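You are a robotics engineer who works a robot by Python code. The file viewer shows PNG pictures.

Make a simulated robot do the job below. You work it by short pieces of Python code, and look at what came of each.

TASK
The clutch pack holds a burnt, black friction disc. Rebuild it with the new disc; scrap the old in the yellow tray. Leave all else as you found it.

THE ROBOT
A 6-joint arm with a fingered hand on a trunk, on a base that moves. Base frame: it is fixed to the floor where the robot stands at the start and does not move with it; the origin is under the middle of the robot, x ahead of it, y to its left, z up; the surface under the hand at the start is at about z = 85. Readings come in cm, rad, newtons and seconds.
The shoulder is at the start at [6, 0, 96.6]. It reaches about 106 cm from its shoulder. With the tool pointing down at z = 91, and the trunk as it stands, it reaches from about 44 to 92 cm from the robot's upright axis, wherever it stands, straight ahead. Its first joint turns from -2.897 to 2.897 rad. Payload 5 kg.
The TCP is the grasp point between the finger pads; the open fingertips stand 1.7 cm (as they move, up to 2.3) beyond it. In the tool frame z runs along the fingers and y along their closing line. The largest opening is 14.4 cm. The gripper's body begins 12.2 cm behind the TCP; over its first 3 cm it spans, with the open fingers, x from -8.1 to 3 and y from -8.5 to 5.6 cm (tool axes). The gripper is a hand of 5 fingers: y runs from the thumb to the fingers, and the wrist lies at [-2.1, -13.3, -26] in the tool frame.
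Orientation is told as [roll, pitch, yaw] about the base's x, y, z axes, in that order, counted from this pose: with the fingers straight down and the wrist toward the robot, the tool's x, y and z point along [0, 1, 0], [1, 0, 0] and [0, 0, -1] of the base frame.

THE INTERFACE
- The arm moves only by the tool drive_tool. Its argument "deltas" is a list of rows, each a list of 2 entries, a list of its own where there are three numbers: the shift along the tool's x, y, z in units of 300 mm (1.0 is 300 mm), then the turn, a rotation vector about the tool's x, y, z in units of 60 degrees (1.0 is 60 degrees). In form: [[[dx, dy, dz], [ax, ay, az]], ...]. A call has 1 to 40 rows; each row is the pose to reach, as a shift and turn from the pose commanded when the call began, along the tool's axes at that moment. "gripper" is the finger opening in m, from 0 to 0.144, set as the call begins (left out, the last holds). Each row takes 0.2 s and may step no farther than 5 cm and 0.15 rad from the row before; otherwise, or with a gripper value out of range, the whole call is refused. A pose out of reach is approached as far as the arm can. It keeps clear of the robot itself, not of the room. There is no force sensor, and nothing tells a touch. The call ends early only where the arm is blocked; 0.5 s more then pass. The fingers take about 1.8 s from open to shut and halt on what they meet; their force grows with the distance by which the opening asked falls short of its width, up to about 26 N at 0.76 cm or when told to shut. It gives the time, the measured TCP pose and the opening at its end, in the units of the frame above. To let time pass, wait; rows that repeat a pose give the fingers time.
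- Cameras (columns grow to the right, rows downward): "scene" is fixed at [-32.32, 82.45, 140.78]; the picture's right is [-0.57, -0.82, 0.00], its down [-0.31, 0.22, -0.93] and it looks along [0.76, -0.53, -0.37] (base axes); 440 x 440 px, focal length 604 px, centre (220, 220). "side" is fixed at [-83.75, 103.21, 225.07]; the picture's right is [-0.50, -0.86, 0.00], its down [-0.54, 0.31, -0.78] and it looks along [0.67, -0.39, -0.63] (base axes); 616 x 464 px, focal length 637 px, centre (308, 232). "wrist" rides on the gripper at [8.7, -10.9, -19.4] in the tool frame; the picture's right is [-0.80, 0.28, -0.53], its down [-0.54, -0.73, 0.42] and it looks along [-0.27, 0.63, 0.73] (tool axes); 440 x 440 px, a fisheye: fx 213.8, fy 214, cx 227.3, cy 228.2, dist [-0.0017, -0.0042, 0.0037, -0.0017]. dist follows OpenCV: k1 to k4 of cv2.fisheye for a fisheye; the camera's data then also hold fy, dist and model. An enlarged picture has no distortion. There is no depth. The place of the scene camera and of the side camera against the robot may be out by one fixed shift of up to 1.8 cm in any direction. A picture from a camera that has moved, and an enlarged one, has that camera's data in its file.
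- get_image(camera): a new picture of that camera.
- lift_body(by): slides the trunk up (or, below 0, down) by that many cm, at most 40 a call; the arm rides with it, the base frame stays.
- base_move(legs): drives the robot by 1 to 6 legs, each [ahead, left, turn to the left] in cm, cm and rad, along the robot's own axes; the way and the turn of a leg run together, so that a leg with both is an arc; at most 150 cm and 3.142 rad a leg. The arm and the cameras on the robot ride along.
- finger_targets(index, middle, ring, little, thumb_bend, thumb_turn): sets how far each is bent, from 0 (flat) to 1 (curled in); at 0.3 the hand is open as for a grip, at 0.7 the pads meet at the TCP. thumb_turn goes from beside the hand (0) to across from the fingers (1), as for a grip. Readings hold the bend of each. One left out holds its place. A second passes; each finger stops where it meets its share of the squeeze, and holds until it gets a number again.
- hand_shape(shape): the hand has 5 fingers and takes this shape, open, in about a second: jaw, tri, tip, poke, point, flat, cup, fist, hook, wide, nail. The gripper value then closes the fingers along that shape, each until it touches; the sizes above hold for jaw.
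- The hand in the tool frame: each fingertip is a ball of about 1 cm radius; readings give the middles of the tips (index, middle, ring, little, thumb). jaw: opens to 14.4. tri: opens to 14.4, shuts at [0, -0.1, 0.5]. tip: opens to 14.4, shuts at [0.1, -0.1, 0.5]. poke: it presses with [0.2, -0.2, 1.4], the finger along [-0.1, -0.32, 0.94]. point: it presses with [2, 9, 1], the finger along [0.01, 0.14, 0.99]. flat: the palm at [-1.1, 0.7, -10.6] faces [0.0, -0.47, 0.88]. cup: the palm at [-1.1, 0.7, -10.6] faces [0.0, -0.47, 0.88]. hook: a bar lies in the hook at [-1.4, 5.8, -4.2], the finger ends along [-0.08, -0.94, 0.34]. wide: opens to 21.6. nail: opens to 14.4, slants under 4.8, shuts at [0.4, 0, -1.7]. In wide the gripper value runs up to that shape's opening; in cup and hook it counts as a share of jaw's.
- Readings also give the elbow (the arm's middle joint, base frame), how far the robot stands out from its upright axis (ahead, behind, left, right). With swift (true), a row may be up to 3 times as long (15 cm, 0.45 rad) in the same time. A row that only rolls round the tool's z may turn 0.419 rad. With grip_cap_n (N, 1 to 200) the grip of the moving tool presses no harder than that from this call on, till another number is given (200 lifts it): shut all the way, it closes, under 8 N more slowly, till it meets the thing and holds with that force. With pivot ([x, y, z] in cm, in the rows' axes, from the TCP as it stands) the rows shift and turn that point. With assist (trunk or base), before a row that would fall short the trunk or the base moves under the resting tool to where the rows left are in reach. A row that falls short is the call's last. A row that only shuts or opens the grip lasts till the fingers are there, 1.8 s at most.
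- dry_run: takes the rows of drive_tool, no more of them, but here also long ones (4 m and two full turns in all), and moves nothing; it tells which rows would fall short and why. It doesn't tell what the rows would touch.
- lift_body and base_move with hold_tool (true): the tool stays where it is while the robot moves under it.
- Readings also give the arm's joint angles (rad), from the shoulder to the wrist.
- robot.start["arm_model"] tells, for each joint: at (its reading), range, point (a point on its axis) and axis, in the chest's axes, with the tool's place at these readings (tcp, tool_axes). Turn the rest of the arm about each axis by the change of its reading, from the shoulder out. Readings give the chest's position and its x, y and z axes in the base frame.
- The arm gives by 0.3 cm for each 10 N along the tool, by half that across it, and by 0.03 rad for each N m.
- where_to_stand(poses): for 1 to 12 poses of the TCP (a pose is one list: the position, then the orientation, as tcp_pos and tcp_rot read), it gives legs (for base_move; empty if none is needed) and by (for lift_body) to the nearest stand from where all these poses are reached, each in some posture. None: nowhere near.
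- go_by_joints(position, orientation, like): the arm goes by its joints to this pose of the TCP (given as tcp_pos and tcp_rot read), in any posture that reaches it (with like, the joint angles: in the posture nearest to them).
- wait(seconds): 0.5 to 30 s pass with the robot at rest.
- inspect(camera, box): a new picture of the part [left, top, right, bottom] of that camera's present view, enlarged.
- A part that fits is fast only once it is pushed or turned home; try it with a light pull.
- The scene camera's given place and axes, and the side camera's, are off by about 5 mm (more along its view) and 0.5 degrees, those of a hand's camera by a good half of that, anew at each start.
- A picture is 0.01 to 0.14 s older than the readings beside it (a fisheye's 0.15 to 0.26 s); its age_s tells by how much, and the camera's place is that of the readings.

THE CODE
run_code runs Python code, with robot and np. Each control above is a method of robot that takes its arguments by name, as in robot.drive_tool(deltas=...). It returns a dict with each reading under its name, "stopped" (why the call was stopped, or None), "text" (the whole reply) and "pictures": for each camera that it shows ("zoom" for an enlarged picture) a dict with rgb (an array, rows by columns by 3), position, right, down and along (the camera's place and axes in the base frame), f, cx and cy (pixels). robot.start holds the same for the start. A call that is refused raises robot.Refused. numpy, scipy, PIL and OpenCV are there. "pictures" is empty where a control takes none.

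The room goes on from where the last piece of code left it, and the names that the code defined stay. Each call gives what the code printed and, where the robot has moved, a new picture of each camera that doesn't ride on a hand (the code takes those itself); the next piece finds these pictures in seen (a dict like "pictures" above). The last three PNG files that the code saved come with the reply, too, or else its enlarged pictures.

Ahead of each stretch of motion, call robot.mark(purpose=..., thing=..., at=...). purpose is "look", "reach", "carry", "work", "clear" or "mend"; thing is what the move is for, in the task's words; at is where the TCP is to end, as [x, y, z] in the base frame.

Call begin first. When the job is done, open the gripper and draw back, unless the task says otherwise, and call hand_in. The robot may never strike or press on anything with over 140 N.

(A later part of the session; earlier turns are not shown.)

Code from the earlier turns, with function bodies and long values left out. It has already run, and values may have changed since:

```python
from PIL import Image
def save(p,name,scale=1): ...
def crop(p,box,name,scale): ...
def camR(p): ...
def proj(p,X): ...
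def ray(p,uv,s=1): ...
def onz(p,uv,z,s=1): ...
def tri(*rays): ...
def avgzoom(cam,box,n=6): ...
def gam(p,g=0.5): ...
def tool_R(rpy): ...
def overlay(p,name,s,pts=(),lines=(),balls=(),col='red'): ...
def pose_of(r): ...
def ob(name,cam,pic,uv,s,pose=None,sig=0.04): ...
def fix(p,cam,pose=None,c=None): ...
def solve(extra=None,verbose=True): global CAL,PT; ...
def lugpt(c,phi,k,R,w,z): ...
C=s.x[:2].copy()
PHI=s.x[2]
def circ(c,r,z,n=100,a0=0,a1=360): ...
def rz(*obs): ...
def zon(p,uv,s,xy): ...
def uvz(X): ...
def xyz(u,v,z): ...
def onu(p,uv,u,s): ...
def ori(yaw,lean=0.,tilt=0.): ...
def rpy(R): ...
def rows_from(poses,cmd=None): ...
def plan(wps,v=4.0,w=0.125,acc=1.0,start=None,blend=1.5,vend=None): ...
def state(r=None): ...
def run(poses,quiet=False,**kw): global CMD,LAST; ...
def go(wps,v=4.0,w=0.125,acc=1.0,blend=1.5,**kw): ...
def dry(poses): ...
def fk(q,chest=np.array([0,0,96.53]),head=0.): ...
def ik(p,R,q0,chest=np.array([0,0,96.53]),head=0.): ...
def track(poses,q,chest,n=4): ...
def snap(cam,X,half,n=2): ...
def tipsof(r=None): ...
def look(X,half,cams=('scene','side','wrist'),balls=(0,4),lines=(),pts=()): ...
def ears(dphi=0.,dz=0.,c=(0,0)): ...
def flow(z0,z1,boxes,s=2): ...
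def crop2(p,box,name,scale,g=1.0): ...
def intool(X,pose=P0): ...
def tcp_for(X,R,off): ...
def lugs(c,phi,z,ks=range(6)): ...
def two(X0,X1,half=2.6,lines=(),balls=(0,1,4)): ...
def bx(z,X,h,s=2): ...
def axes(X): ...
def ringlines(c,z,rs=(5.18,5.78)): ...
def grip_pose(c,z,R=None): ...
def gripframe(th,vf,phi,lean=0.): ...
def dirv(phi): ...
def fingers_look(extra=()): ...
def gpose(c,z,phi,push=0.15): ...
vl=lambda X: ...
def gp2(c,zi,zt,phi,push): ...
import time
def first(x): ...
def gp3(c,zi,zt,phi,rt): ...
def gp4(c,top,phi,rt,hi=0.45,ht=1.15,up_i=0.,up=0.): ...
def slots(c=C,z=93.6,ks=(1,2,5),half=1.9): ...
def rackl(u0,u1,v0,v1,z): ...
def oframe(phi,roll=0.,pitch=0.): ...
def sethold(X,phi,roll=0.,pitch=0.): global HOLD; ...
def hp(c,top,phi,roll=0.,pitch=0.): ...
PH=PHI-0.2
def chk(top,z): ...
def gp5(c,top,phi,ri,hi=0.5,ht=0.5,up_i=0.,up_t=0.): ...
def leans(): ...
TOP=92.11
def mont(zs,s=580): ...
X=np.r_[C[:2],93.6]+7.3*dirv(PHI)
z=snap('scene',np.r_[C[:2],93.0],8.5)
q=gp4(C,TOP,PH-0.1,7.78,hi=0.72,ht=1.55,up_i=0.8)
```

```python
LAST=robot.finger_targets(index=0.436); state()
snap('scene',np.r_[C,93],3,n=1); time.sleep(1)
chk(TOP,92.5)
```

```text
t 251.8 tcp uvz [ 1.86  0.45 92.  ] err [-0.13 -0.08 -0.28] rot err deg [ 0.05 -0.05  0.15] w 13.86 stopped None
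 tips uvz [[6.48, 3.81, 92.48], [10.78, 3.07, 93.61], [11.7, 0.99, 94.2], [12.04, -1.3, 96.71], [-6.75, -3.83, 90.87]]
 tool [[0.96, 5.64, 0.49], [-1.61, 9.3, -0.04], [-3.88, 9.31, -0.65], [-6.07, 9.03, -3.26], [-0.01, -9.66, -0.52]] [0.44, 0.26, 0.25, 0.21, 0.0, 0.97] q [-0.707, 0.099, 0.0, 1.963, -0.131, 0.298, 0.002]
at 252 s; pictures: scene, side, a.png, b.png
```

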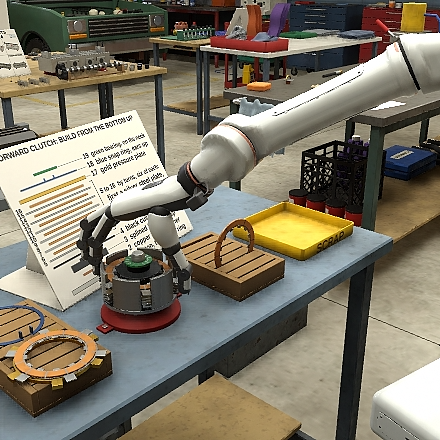

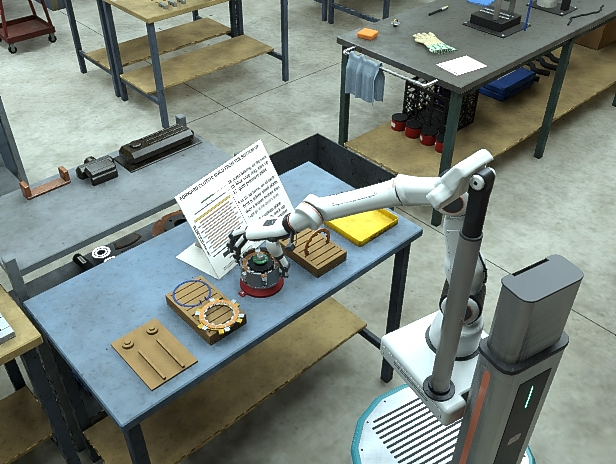

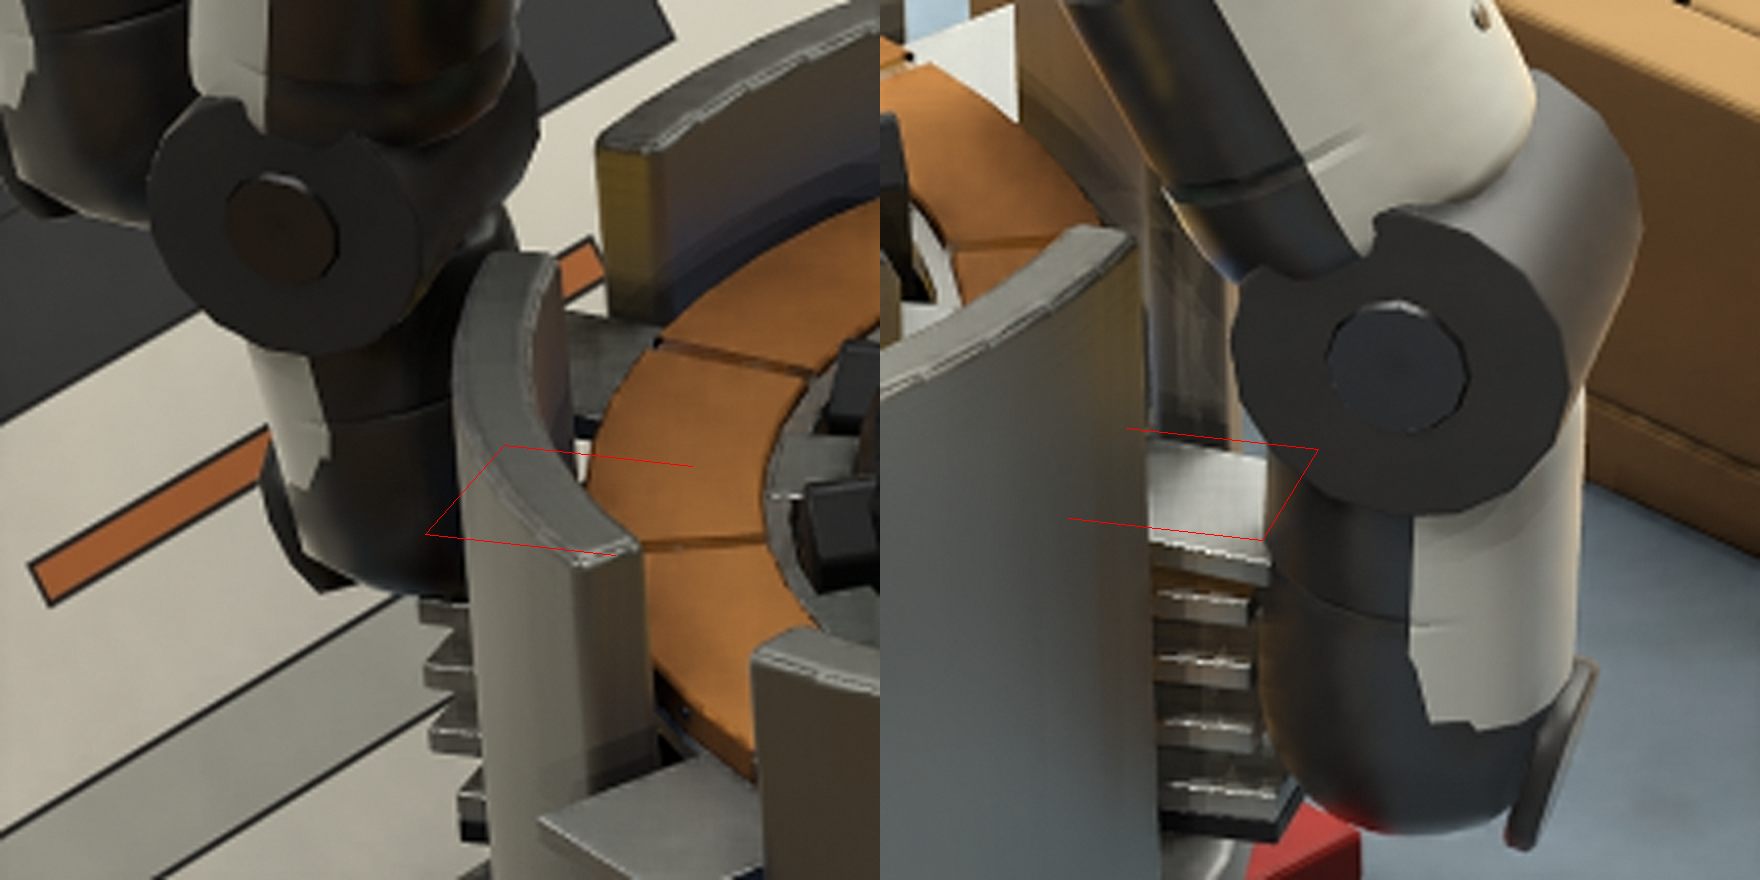

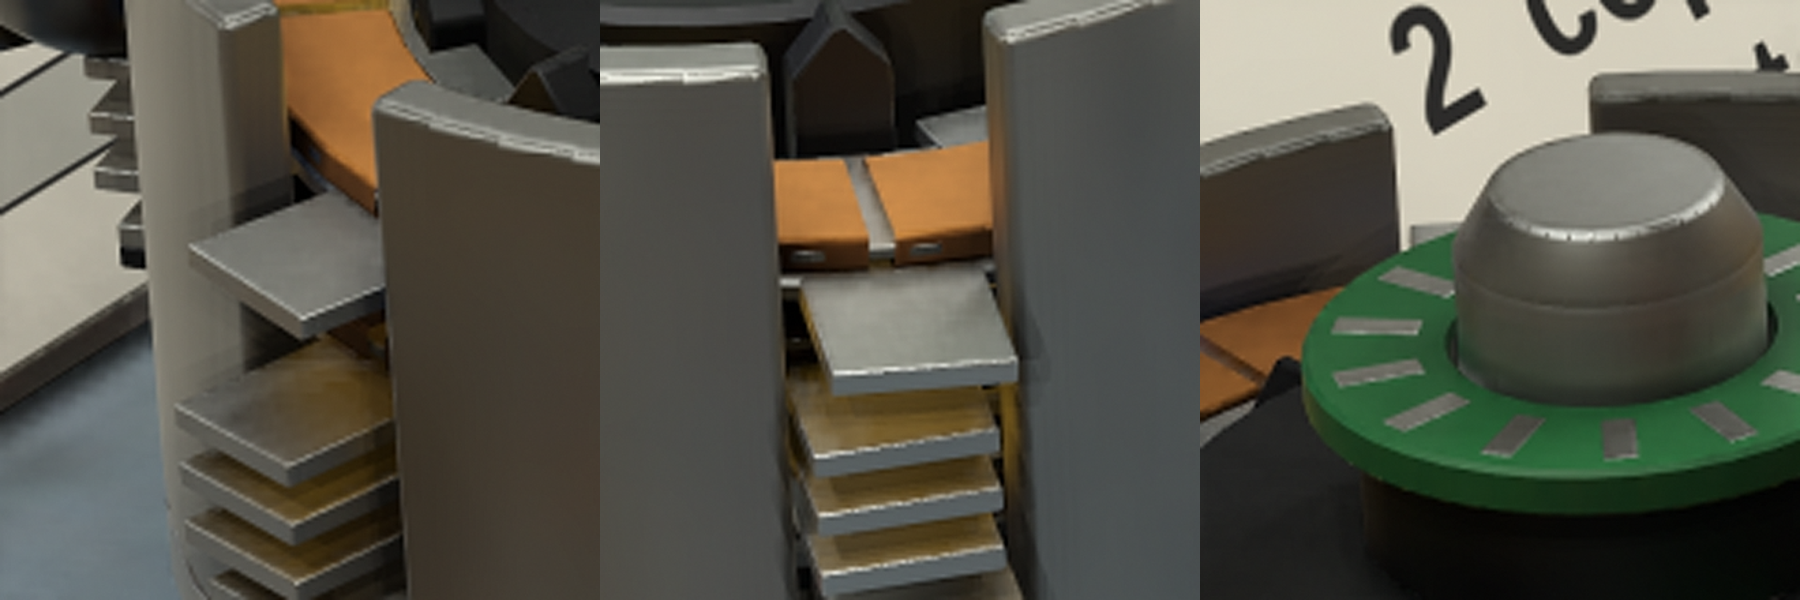

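```python
q=gp4(C,TOP,PH-0.1,7.62,hi=0.72,ht=1.68,up_i=1.02)
robot.mark(purpose='reach',thing='steel plate with friction disc',at=q[0].tolist())
go([q],v=0.25,w=0.02,acc=0.15)
LAST=robot.finger_targets(index=0.466); state()
snap('scene',np.r_[C,93],3,n=1); time.sleep(1)
chk(TOP,92.5)
```

```text
t 252.7 tcp uvz [ 1.87  0.5  92.03] err [-0.   -0.05 -0.21] rot err deg [-0.05 -0.42 -0.03] w 13.98 stopped None
 tips uvz [[6.44, 3.92, 92.55], [10.76, 3.12, 93.81], [11.68, 1.04, 94.38], [11.99, -1.29, 96.86], [-6.71, -3.79, 90.72]]
 tool [[1.02, 5.62, 0.56], [-1.61, 9.3, -0.04], [-3.88, 9.31, -0.65], [-6.07, 9.03, -3.26], [-0.01, -9.66, -0.52]] [0.44, 0.26, 0.25, 0.21, 0.0, 0.97] q [-0.703, 0.094, 0.0, 1.981, -0.089, 0.265, -0.023]
t 254.0 tcp uvz [ 1.88  0.3  92.17] err [-0.02  0.15 -0.35] rot err deg [-0.13 -0.39  0.3 ] w 13.74 stopped None
 tips uvz [[6.23, 3.79, 92.65], [10.79, 2.87, 93.95], [11.7, 0.78, 94.53], [11.99, -1.55, 97.01], [-6.76, -3.85, 90.86]]
 tool [[1.22, 5.43, 0.58], [-1.61, 9.3, -0.04], [-3.88, 9.31, -0.65], [-6.07, 9.03, -3.26], [0.09, -9.66, -0.53]] [0.45, 0.26, 0.25, 0.21, 0.0, 0.97] q [-0.702, 0.094, 0.0, 1.979, -0.101, 0.265, -0.007]
at 254 s; pictures: scene, side, a.png, b.png
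```

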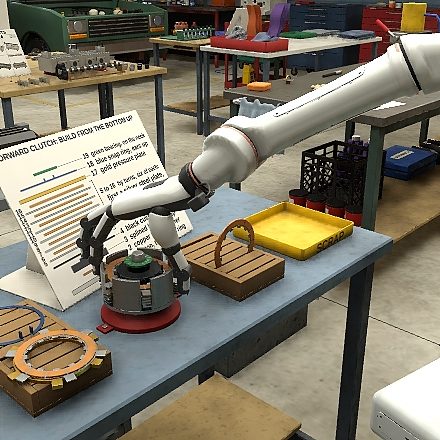

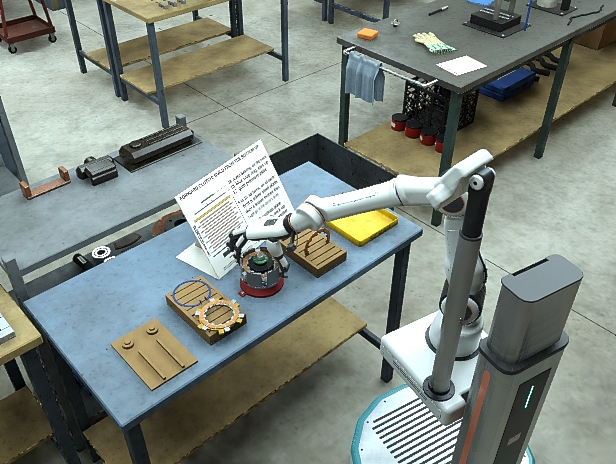

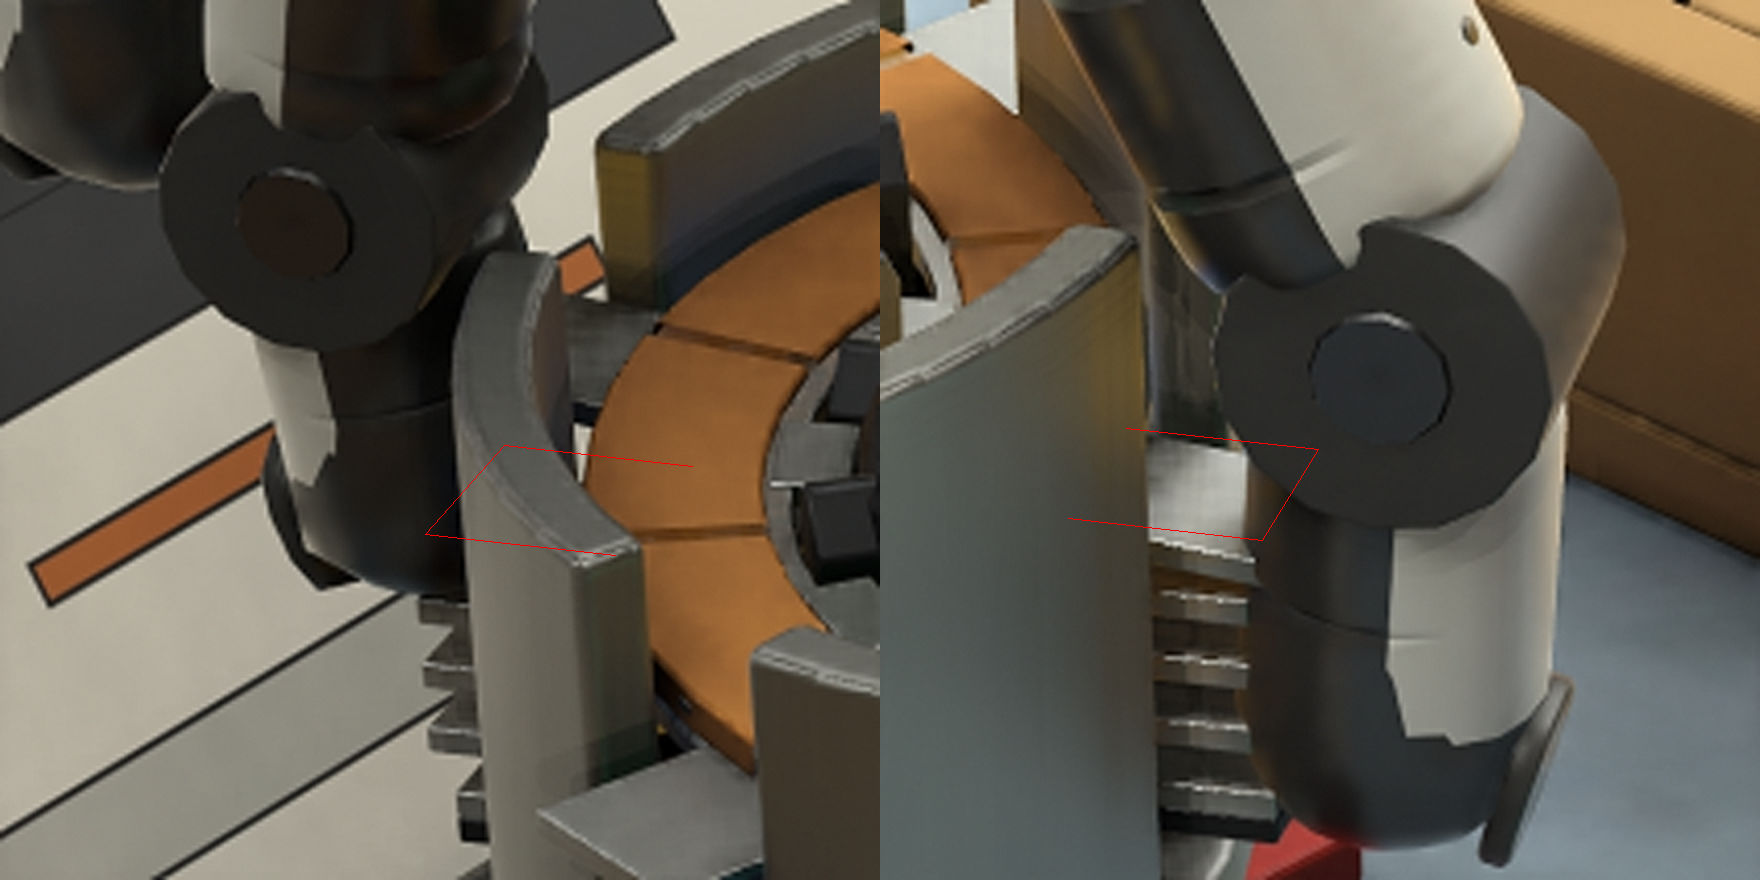

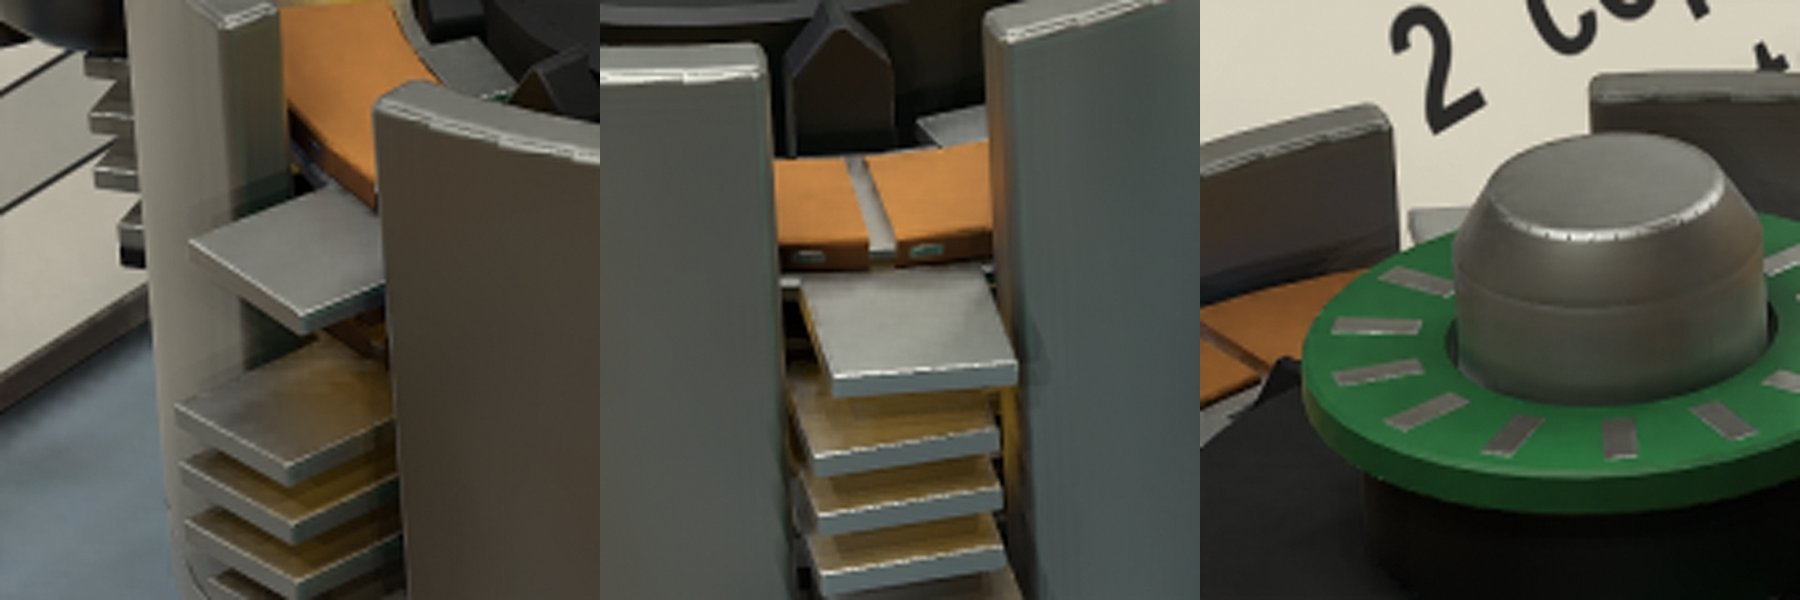

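```python
X=np.r_[C[:2],93.4]+6.8*dirv(PHI)
z=snap('wrist',X,3.0); overlay(gam(z,0.55),'a.png',2,lines=lugs(C,PHI,93.3,[0]),balls=[(tipsof()[0],1)])
z=snap('side',X,2.6); overlay(gam(z,0.6),'b.png',1.6,lines=lugs(C,PHI,93.3,[0]),balls=[(tipsof()[0],1)])
X=np.r_[C[:2],92.2]-7*dirv(PHI)
z=snap('wrist',X,3.0); overlay(gam(z,0.7),'c.png',2,lines=lugs(C,PHI,92.05,[3]),balls=[(tipsof()[4],1)])
```

```text
at 254 s; pictures: a.png, b.png, c.png
```

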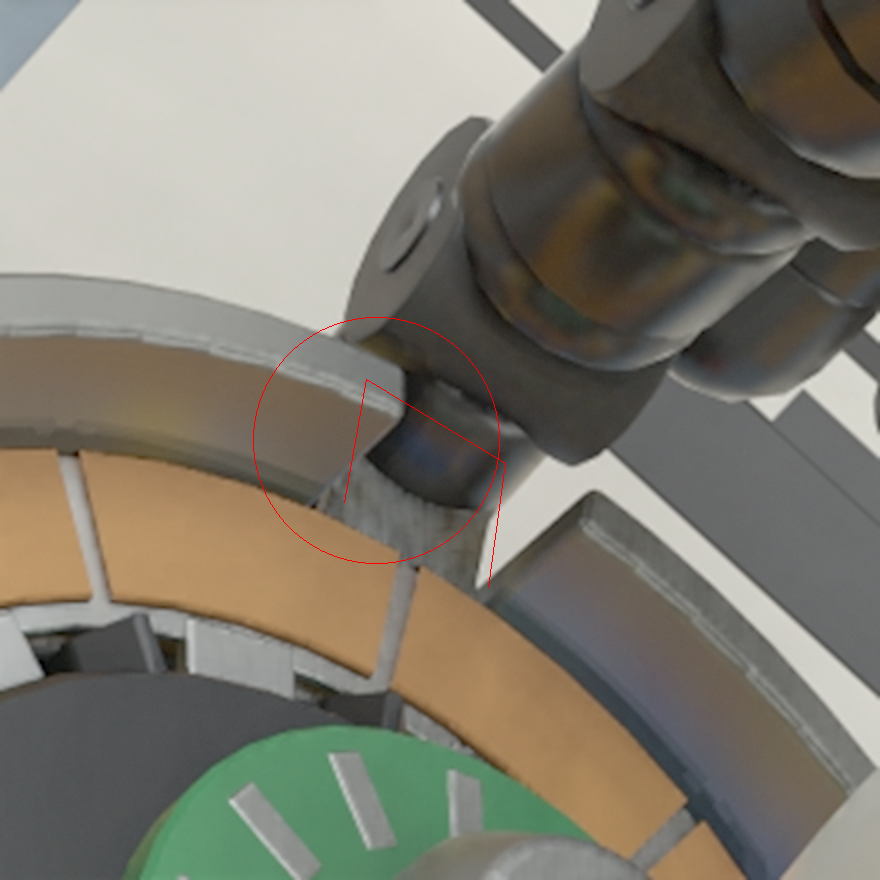

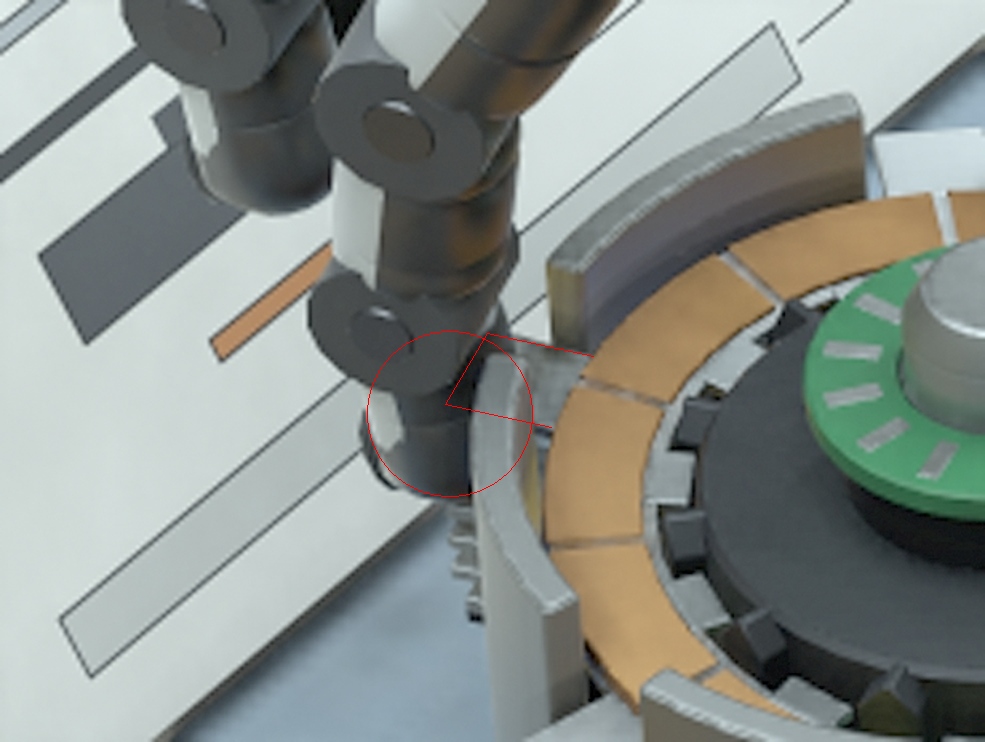

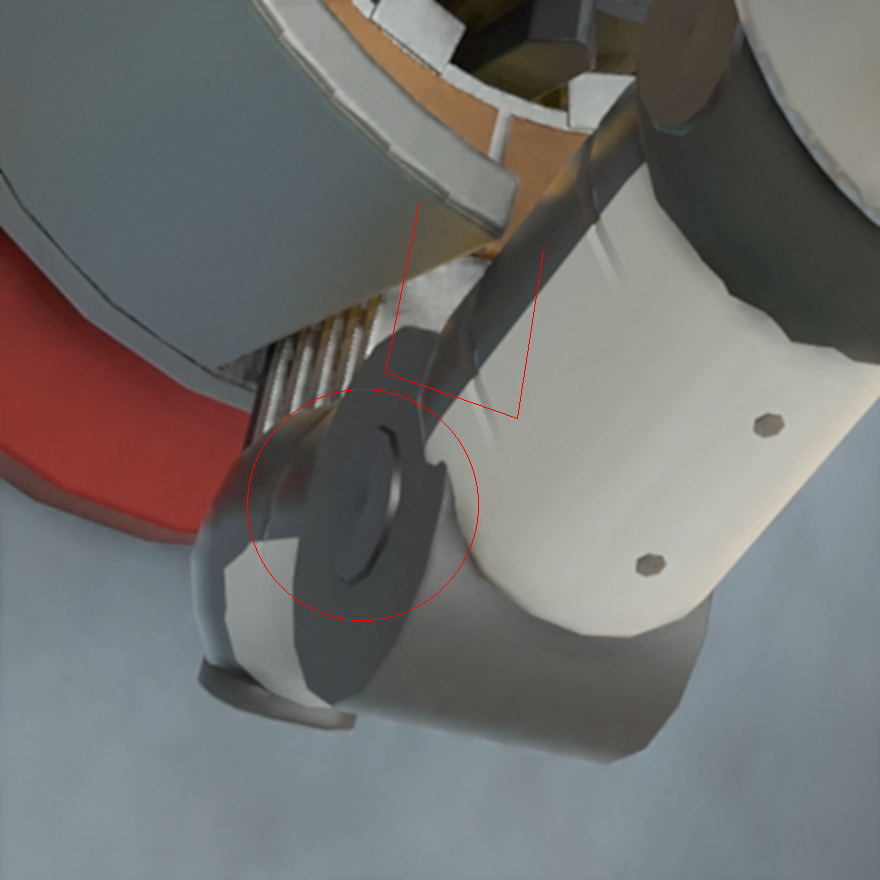

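```python
LAST=robot.finger_targets(index=0.487); state()
q=gp4(C,TOP,PH-0.1,7.36,hi=0.72,ht=1.68,up_i=0.85,up=0.25)
robot.mark(purpose='carry',thing='steel plate with friction disc',at=q[0].tolist())
go([q],v=0.2,w=0.02,acc=0.1)
chk(TOP,92.5)
```

```text
t 254.9 tcp uvz [ 1.96  0.64 92.08] err [-0.09 -0.19 -0.26] rot err deg [-0.1  -0.32 -0.03] w 13.67 stopped None
 tips uvz [[6.46, 3.82, 92.58], [10.85, 3.27, 93.87], [11.77, 1.18, 94.45], [12.07, -1.15, 96.93], [-6.66, -3.56, 90.76]]
 tool [[0.83, 5.44, 0.56], [-1.61, 9.3, -0.04], [-3.88, 9.31, -0.65], [-6.07, 9.03, -3.26], [0.09, -9.66, -0.53]] [0.46, 0.26, 0.25, 0.21, 0.0, 0.97] q [-0.703, 0.096, 0.0, 1.976, -0.089, 0.267, -0.024]
t 256.0 tcp uvz [ 1.99  0.61 92.03] err [ 0.09 -0.04 -0.05] rot err deg [-0.19  0.15  0.12] w 13.67 stopped None
 tips uvz [[6.41, 3.91, 92.41], [10.89, 3.22, 93.79], [11.81, 1.14, 94.37], [12.11, -1.18, 96.87], [-6.79, -3.68, 90.73]]
 tool [[0.99, 5.4, 0.65], [-1.61, 9.3, -0.04], [-3.88, 9.31, -0.65], [-6.07, 9.03, -3.26], [0.06, -9.85, -0.55]] [0.46, 0.26, 0.25, 0.21, 0.0, 0.97] q [-0.703, 0.099, 0.0, 1.969, -0.103, 0.278, -0.014]
at 256 s; pictures: scene, side, a.png, b.png
```

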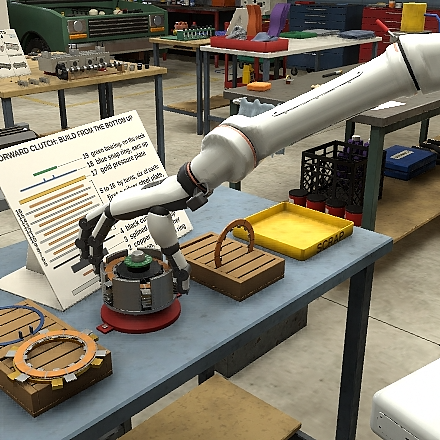

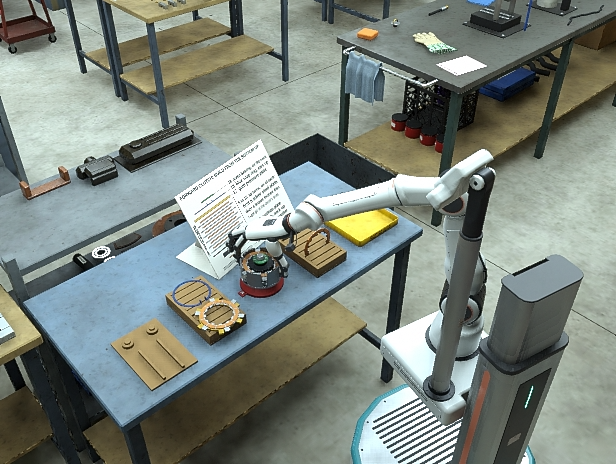

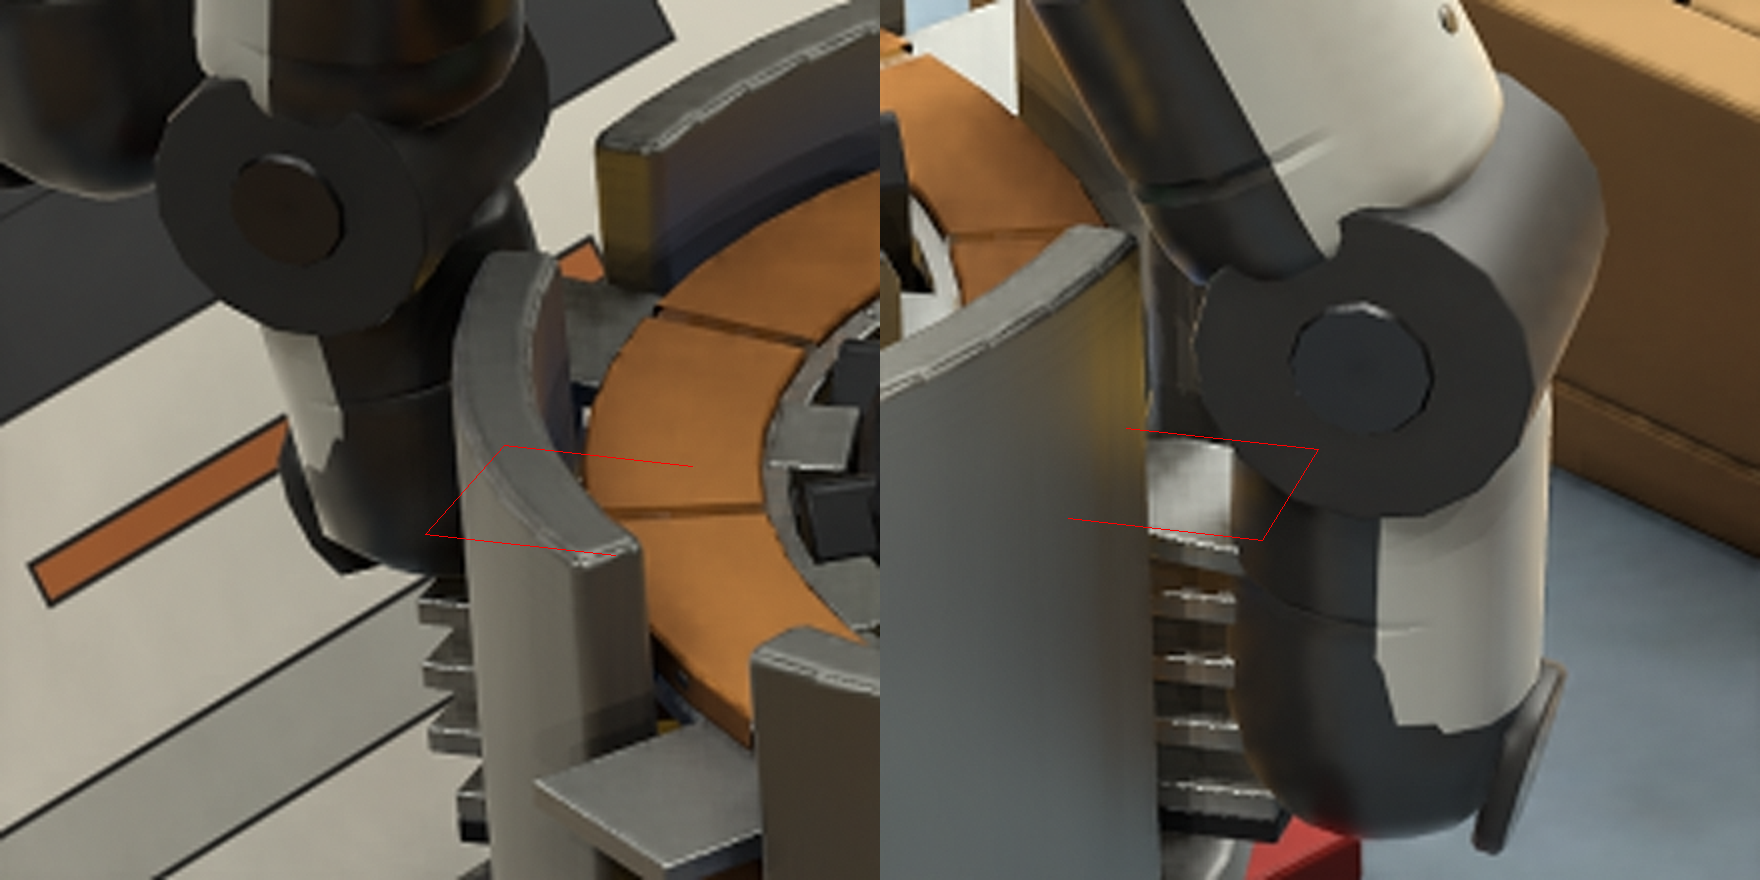

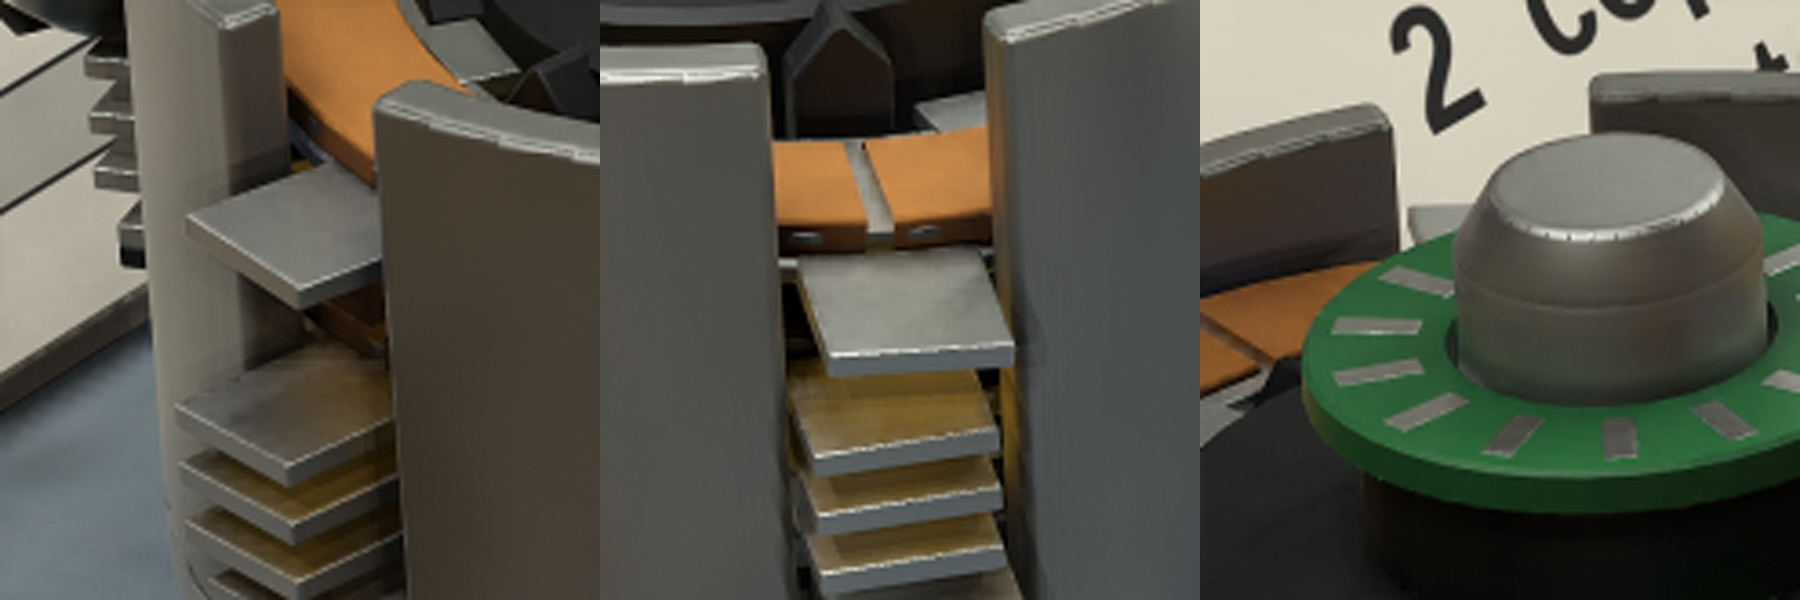

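```python
q=gp4(C,TOP,PH-0.1,7.33,hi=0.72,ht=1.68,up_i=0.15,up=1.15)
go([q],v=0.3,w=0.025,acc=0.2)
chk(TOP,93.0)
```

```text
t 257.0 tcp uvz [ 2.03  0.57 92.49] err [ 0.06 -0.   -0.07] rot err deg [-0.17 -0.02  0.2 ] w 13.57 stopped None
 tips uvz [[6.35, 3.64, 92.7], [11.0, 3.21, 93.78], [11.94, 1.14, 94.37], [12.36, -1.12, 96.9], [-6.81, -3.73, 91.7]]
 tool [[0.83, 5.21, 0.51], [-1.61, 9.3, -0.04], [-3.88, 9.31, -0.65], [-6.07, 9.03, -3.26], [0.06, -9.85, -0.55]] [0.47, 0.26, 0.25, 0.21, 0.0, 0.97] q [-0.707, 0.12, 0.0, 1.911, -0.141, 0.38, -0.028]
at 257 s; pictures: scene, side, a.png, b.png
```

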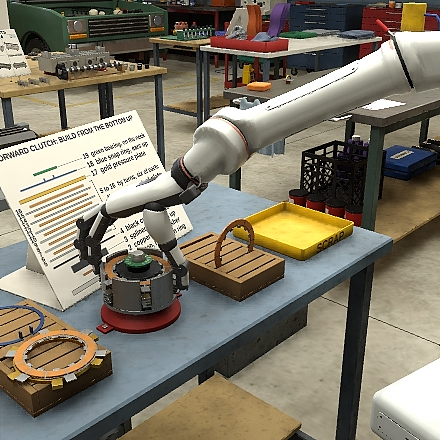

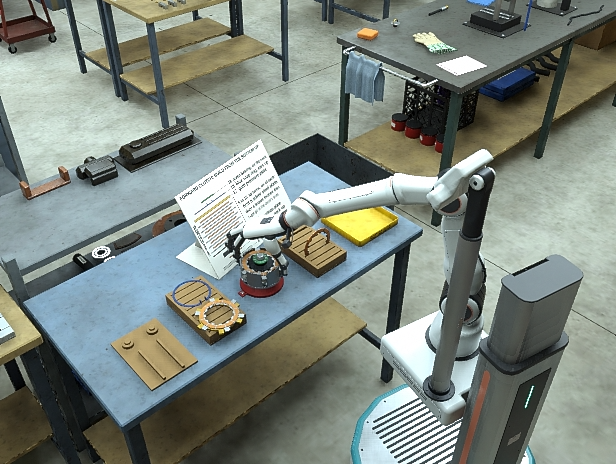

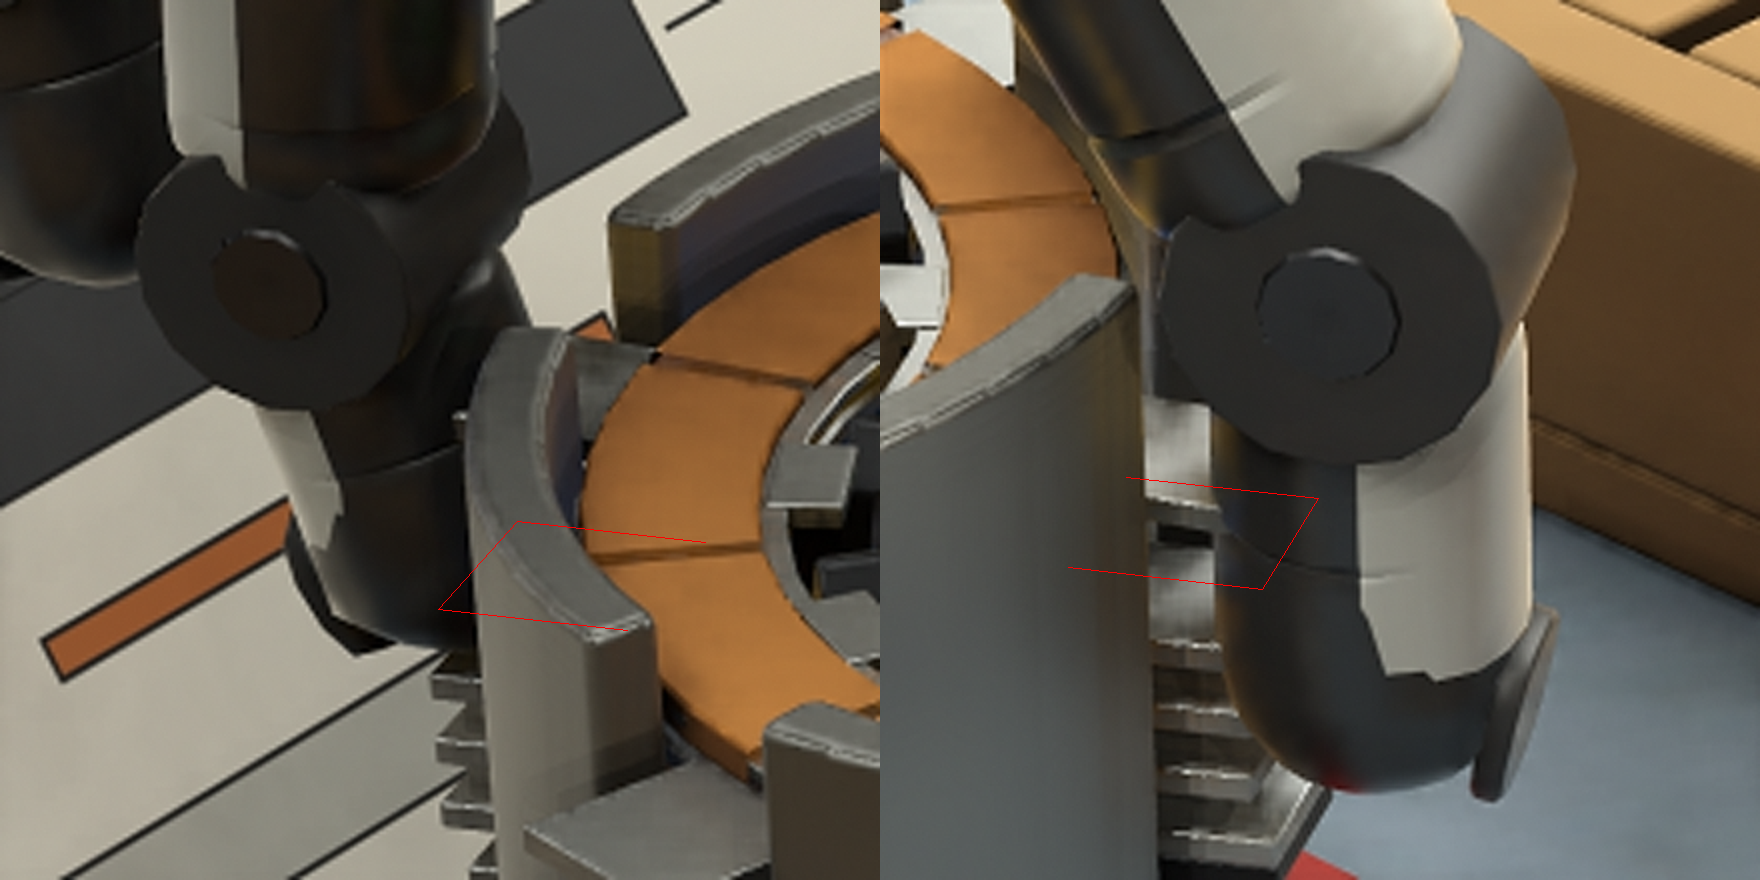

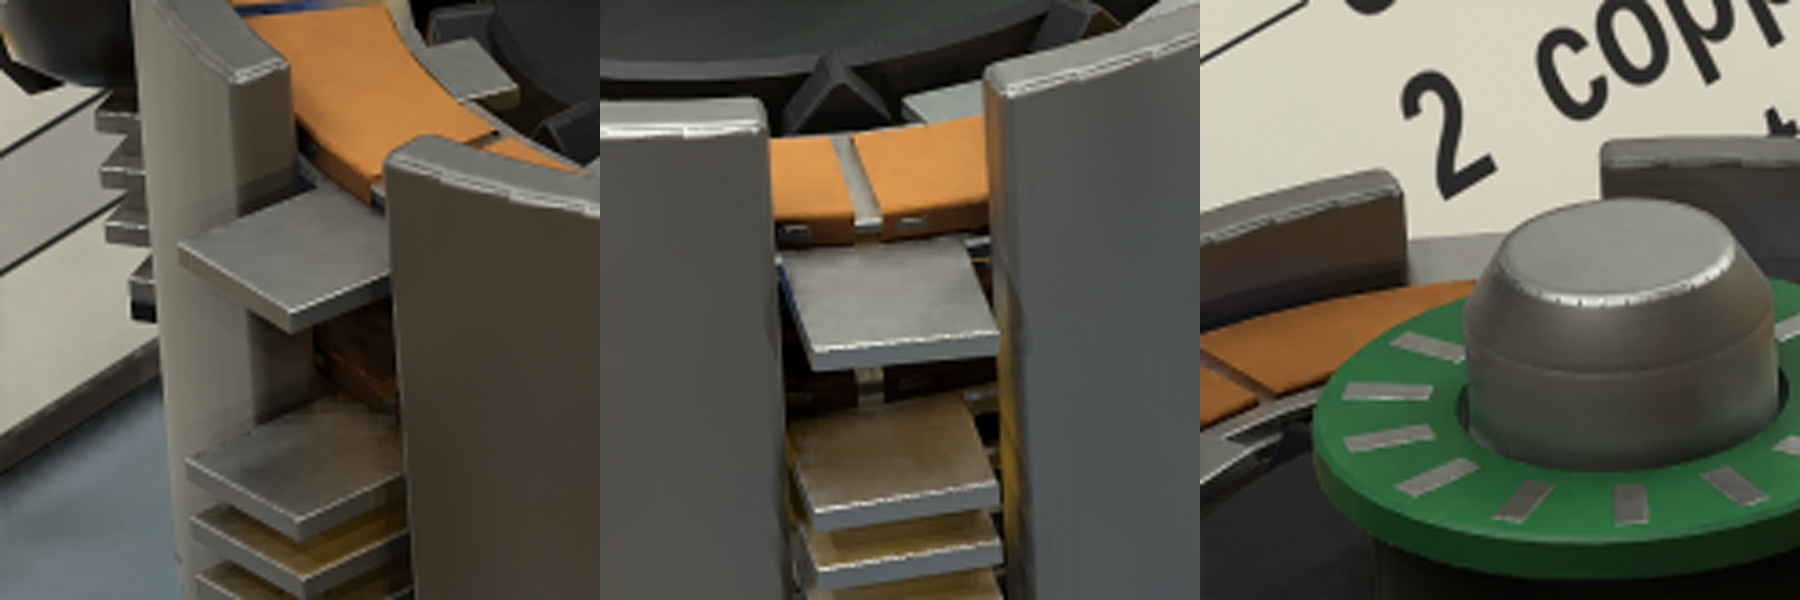

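```python
sethold(np.r_[C[:2],93.16]+0.1*dirv(PHI),PHI,0,3.5)
q1=hp(C,94.0,PHI,0,1.5); q2=hp(C,95.6,PHI,0,0.5); q3=hp(C,98.6,PHI,0,0.5)
robot.mark(purpose='carry',thing='steel plate with friction disc',at=q3[0].tolist())
go([(*q1,0.45),(*q2,0.7),(*q3,1.5)],v=1.5,w=0.04,acc=0.35,blend=0.2)
Xc=np.r_[C[:2],98.6]
ims=[]
for X in (Xc+7.3*dirv(PHI),Xc-7.3*dirv(PHI)):
    zz=snap('scene',X,3.0); overlay(zz,'a.png',2,lines=lugs(C,PHI,98.6,[0,3])); ims.append(Image.open('a.png').copy())
Mo=Image.new('RGB',(1760,880)); Mo.paste(ims[0],(0,0)); Mo.paste(ims[1],(880,0)); Mo.save('a.png')
zs=snap('scene',Xc,8.5); overlay(zs,'b.png',2,lines=lugs(C,PHI,98.6)+[circ(C,5.65,98.93)])
zd=snap('side',Xc,8.0); overlay(zd,'c.png',1.6,lines=lugs(C,PHI,98.6)+[circ(C,5.65,98.93)])
```

```text
t 259.4 tcp uvz [ 1.97  0.37 97.98] err [-0.01  0.13 -0.22] rot err deg [-0.39 -0.12  0.15] w 13.57 stopped None
 tips uvz [[6.29, 3.44, 97.92], [10.99, 3.04, 98.79], [11.96, 0.99, 99.38], [12.5, -1.22, 101.94], [-6.89, -3.96, 97.7]]
 tool [[0.83, 5.21, 0.51], [-1.61, 9.3, -0.04], [-3.88, 9.31, -0.65], [-6.07, 9.03, -3.26], [0.06, -9.85, -0.55]] [0.47, 0.26, 0.25, 0.21, 0.0, 0.97] q [-0.703, 0.099, 0.0, 1.775, -0.18, 0.62, -0.119]
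at 259 s; pictures: scene, side, a.png, b.png, c.png
```

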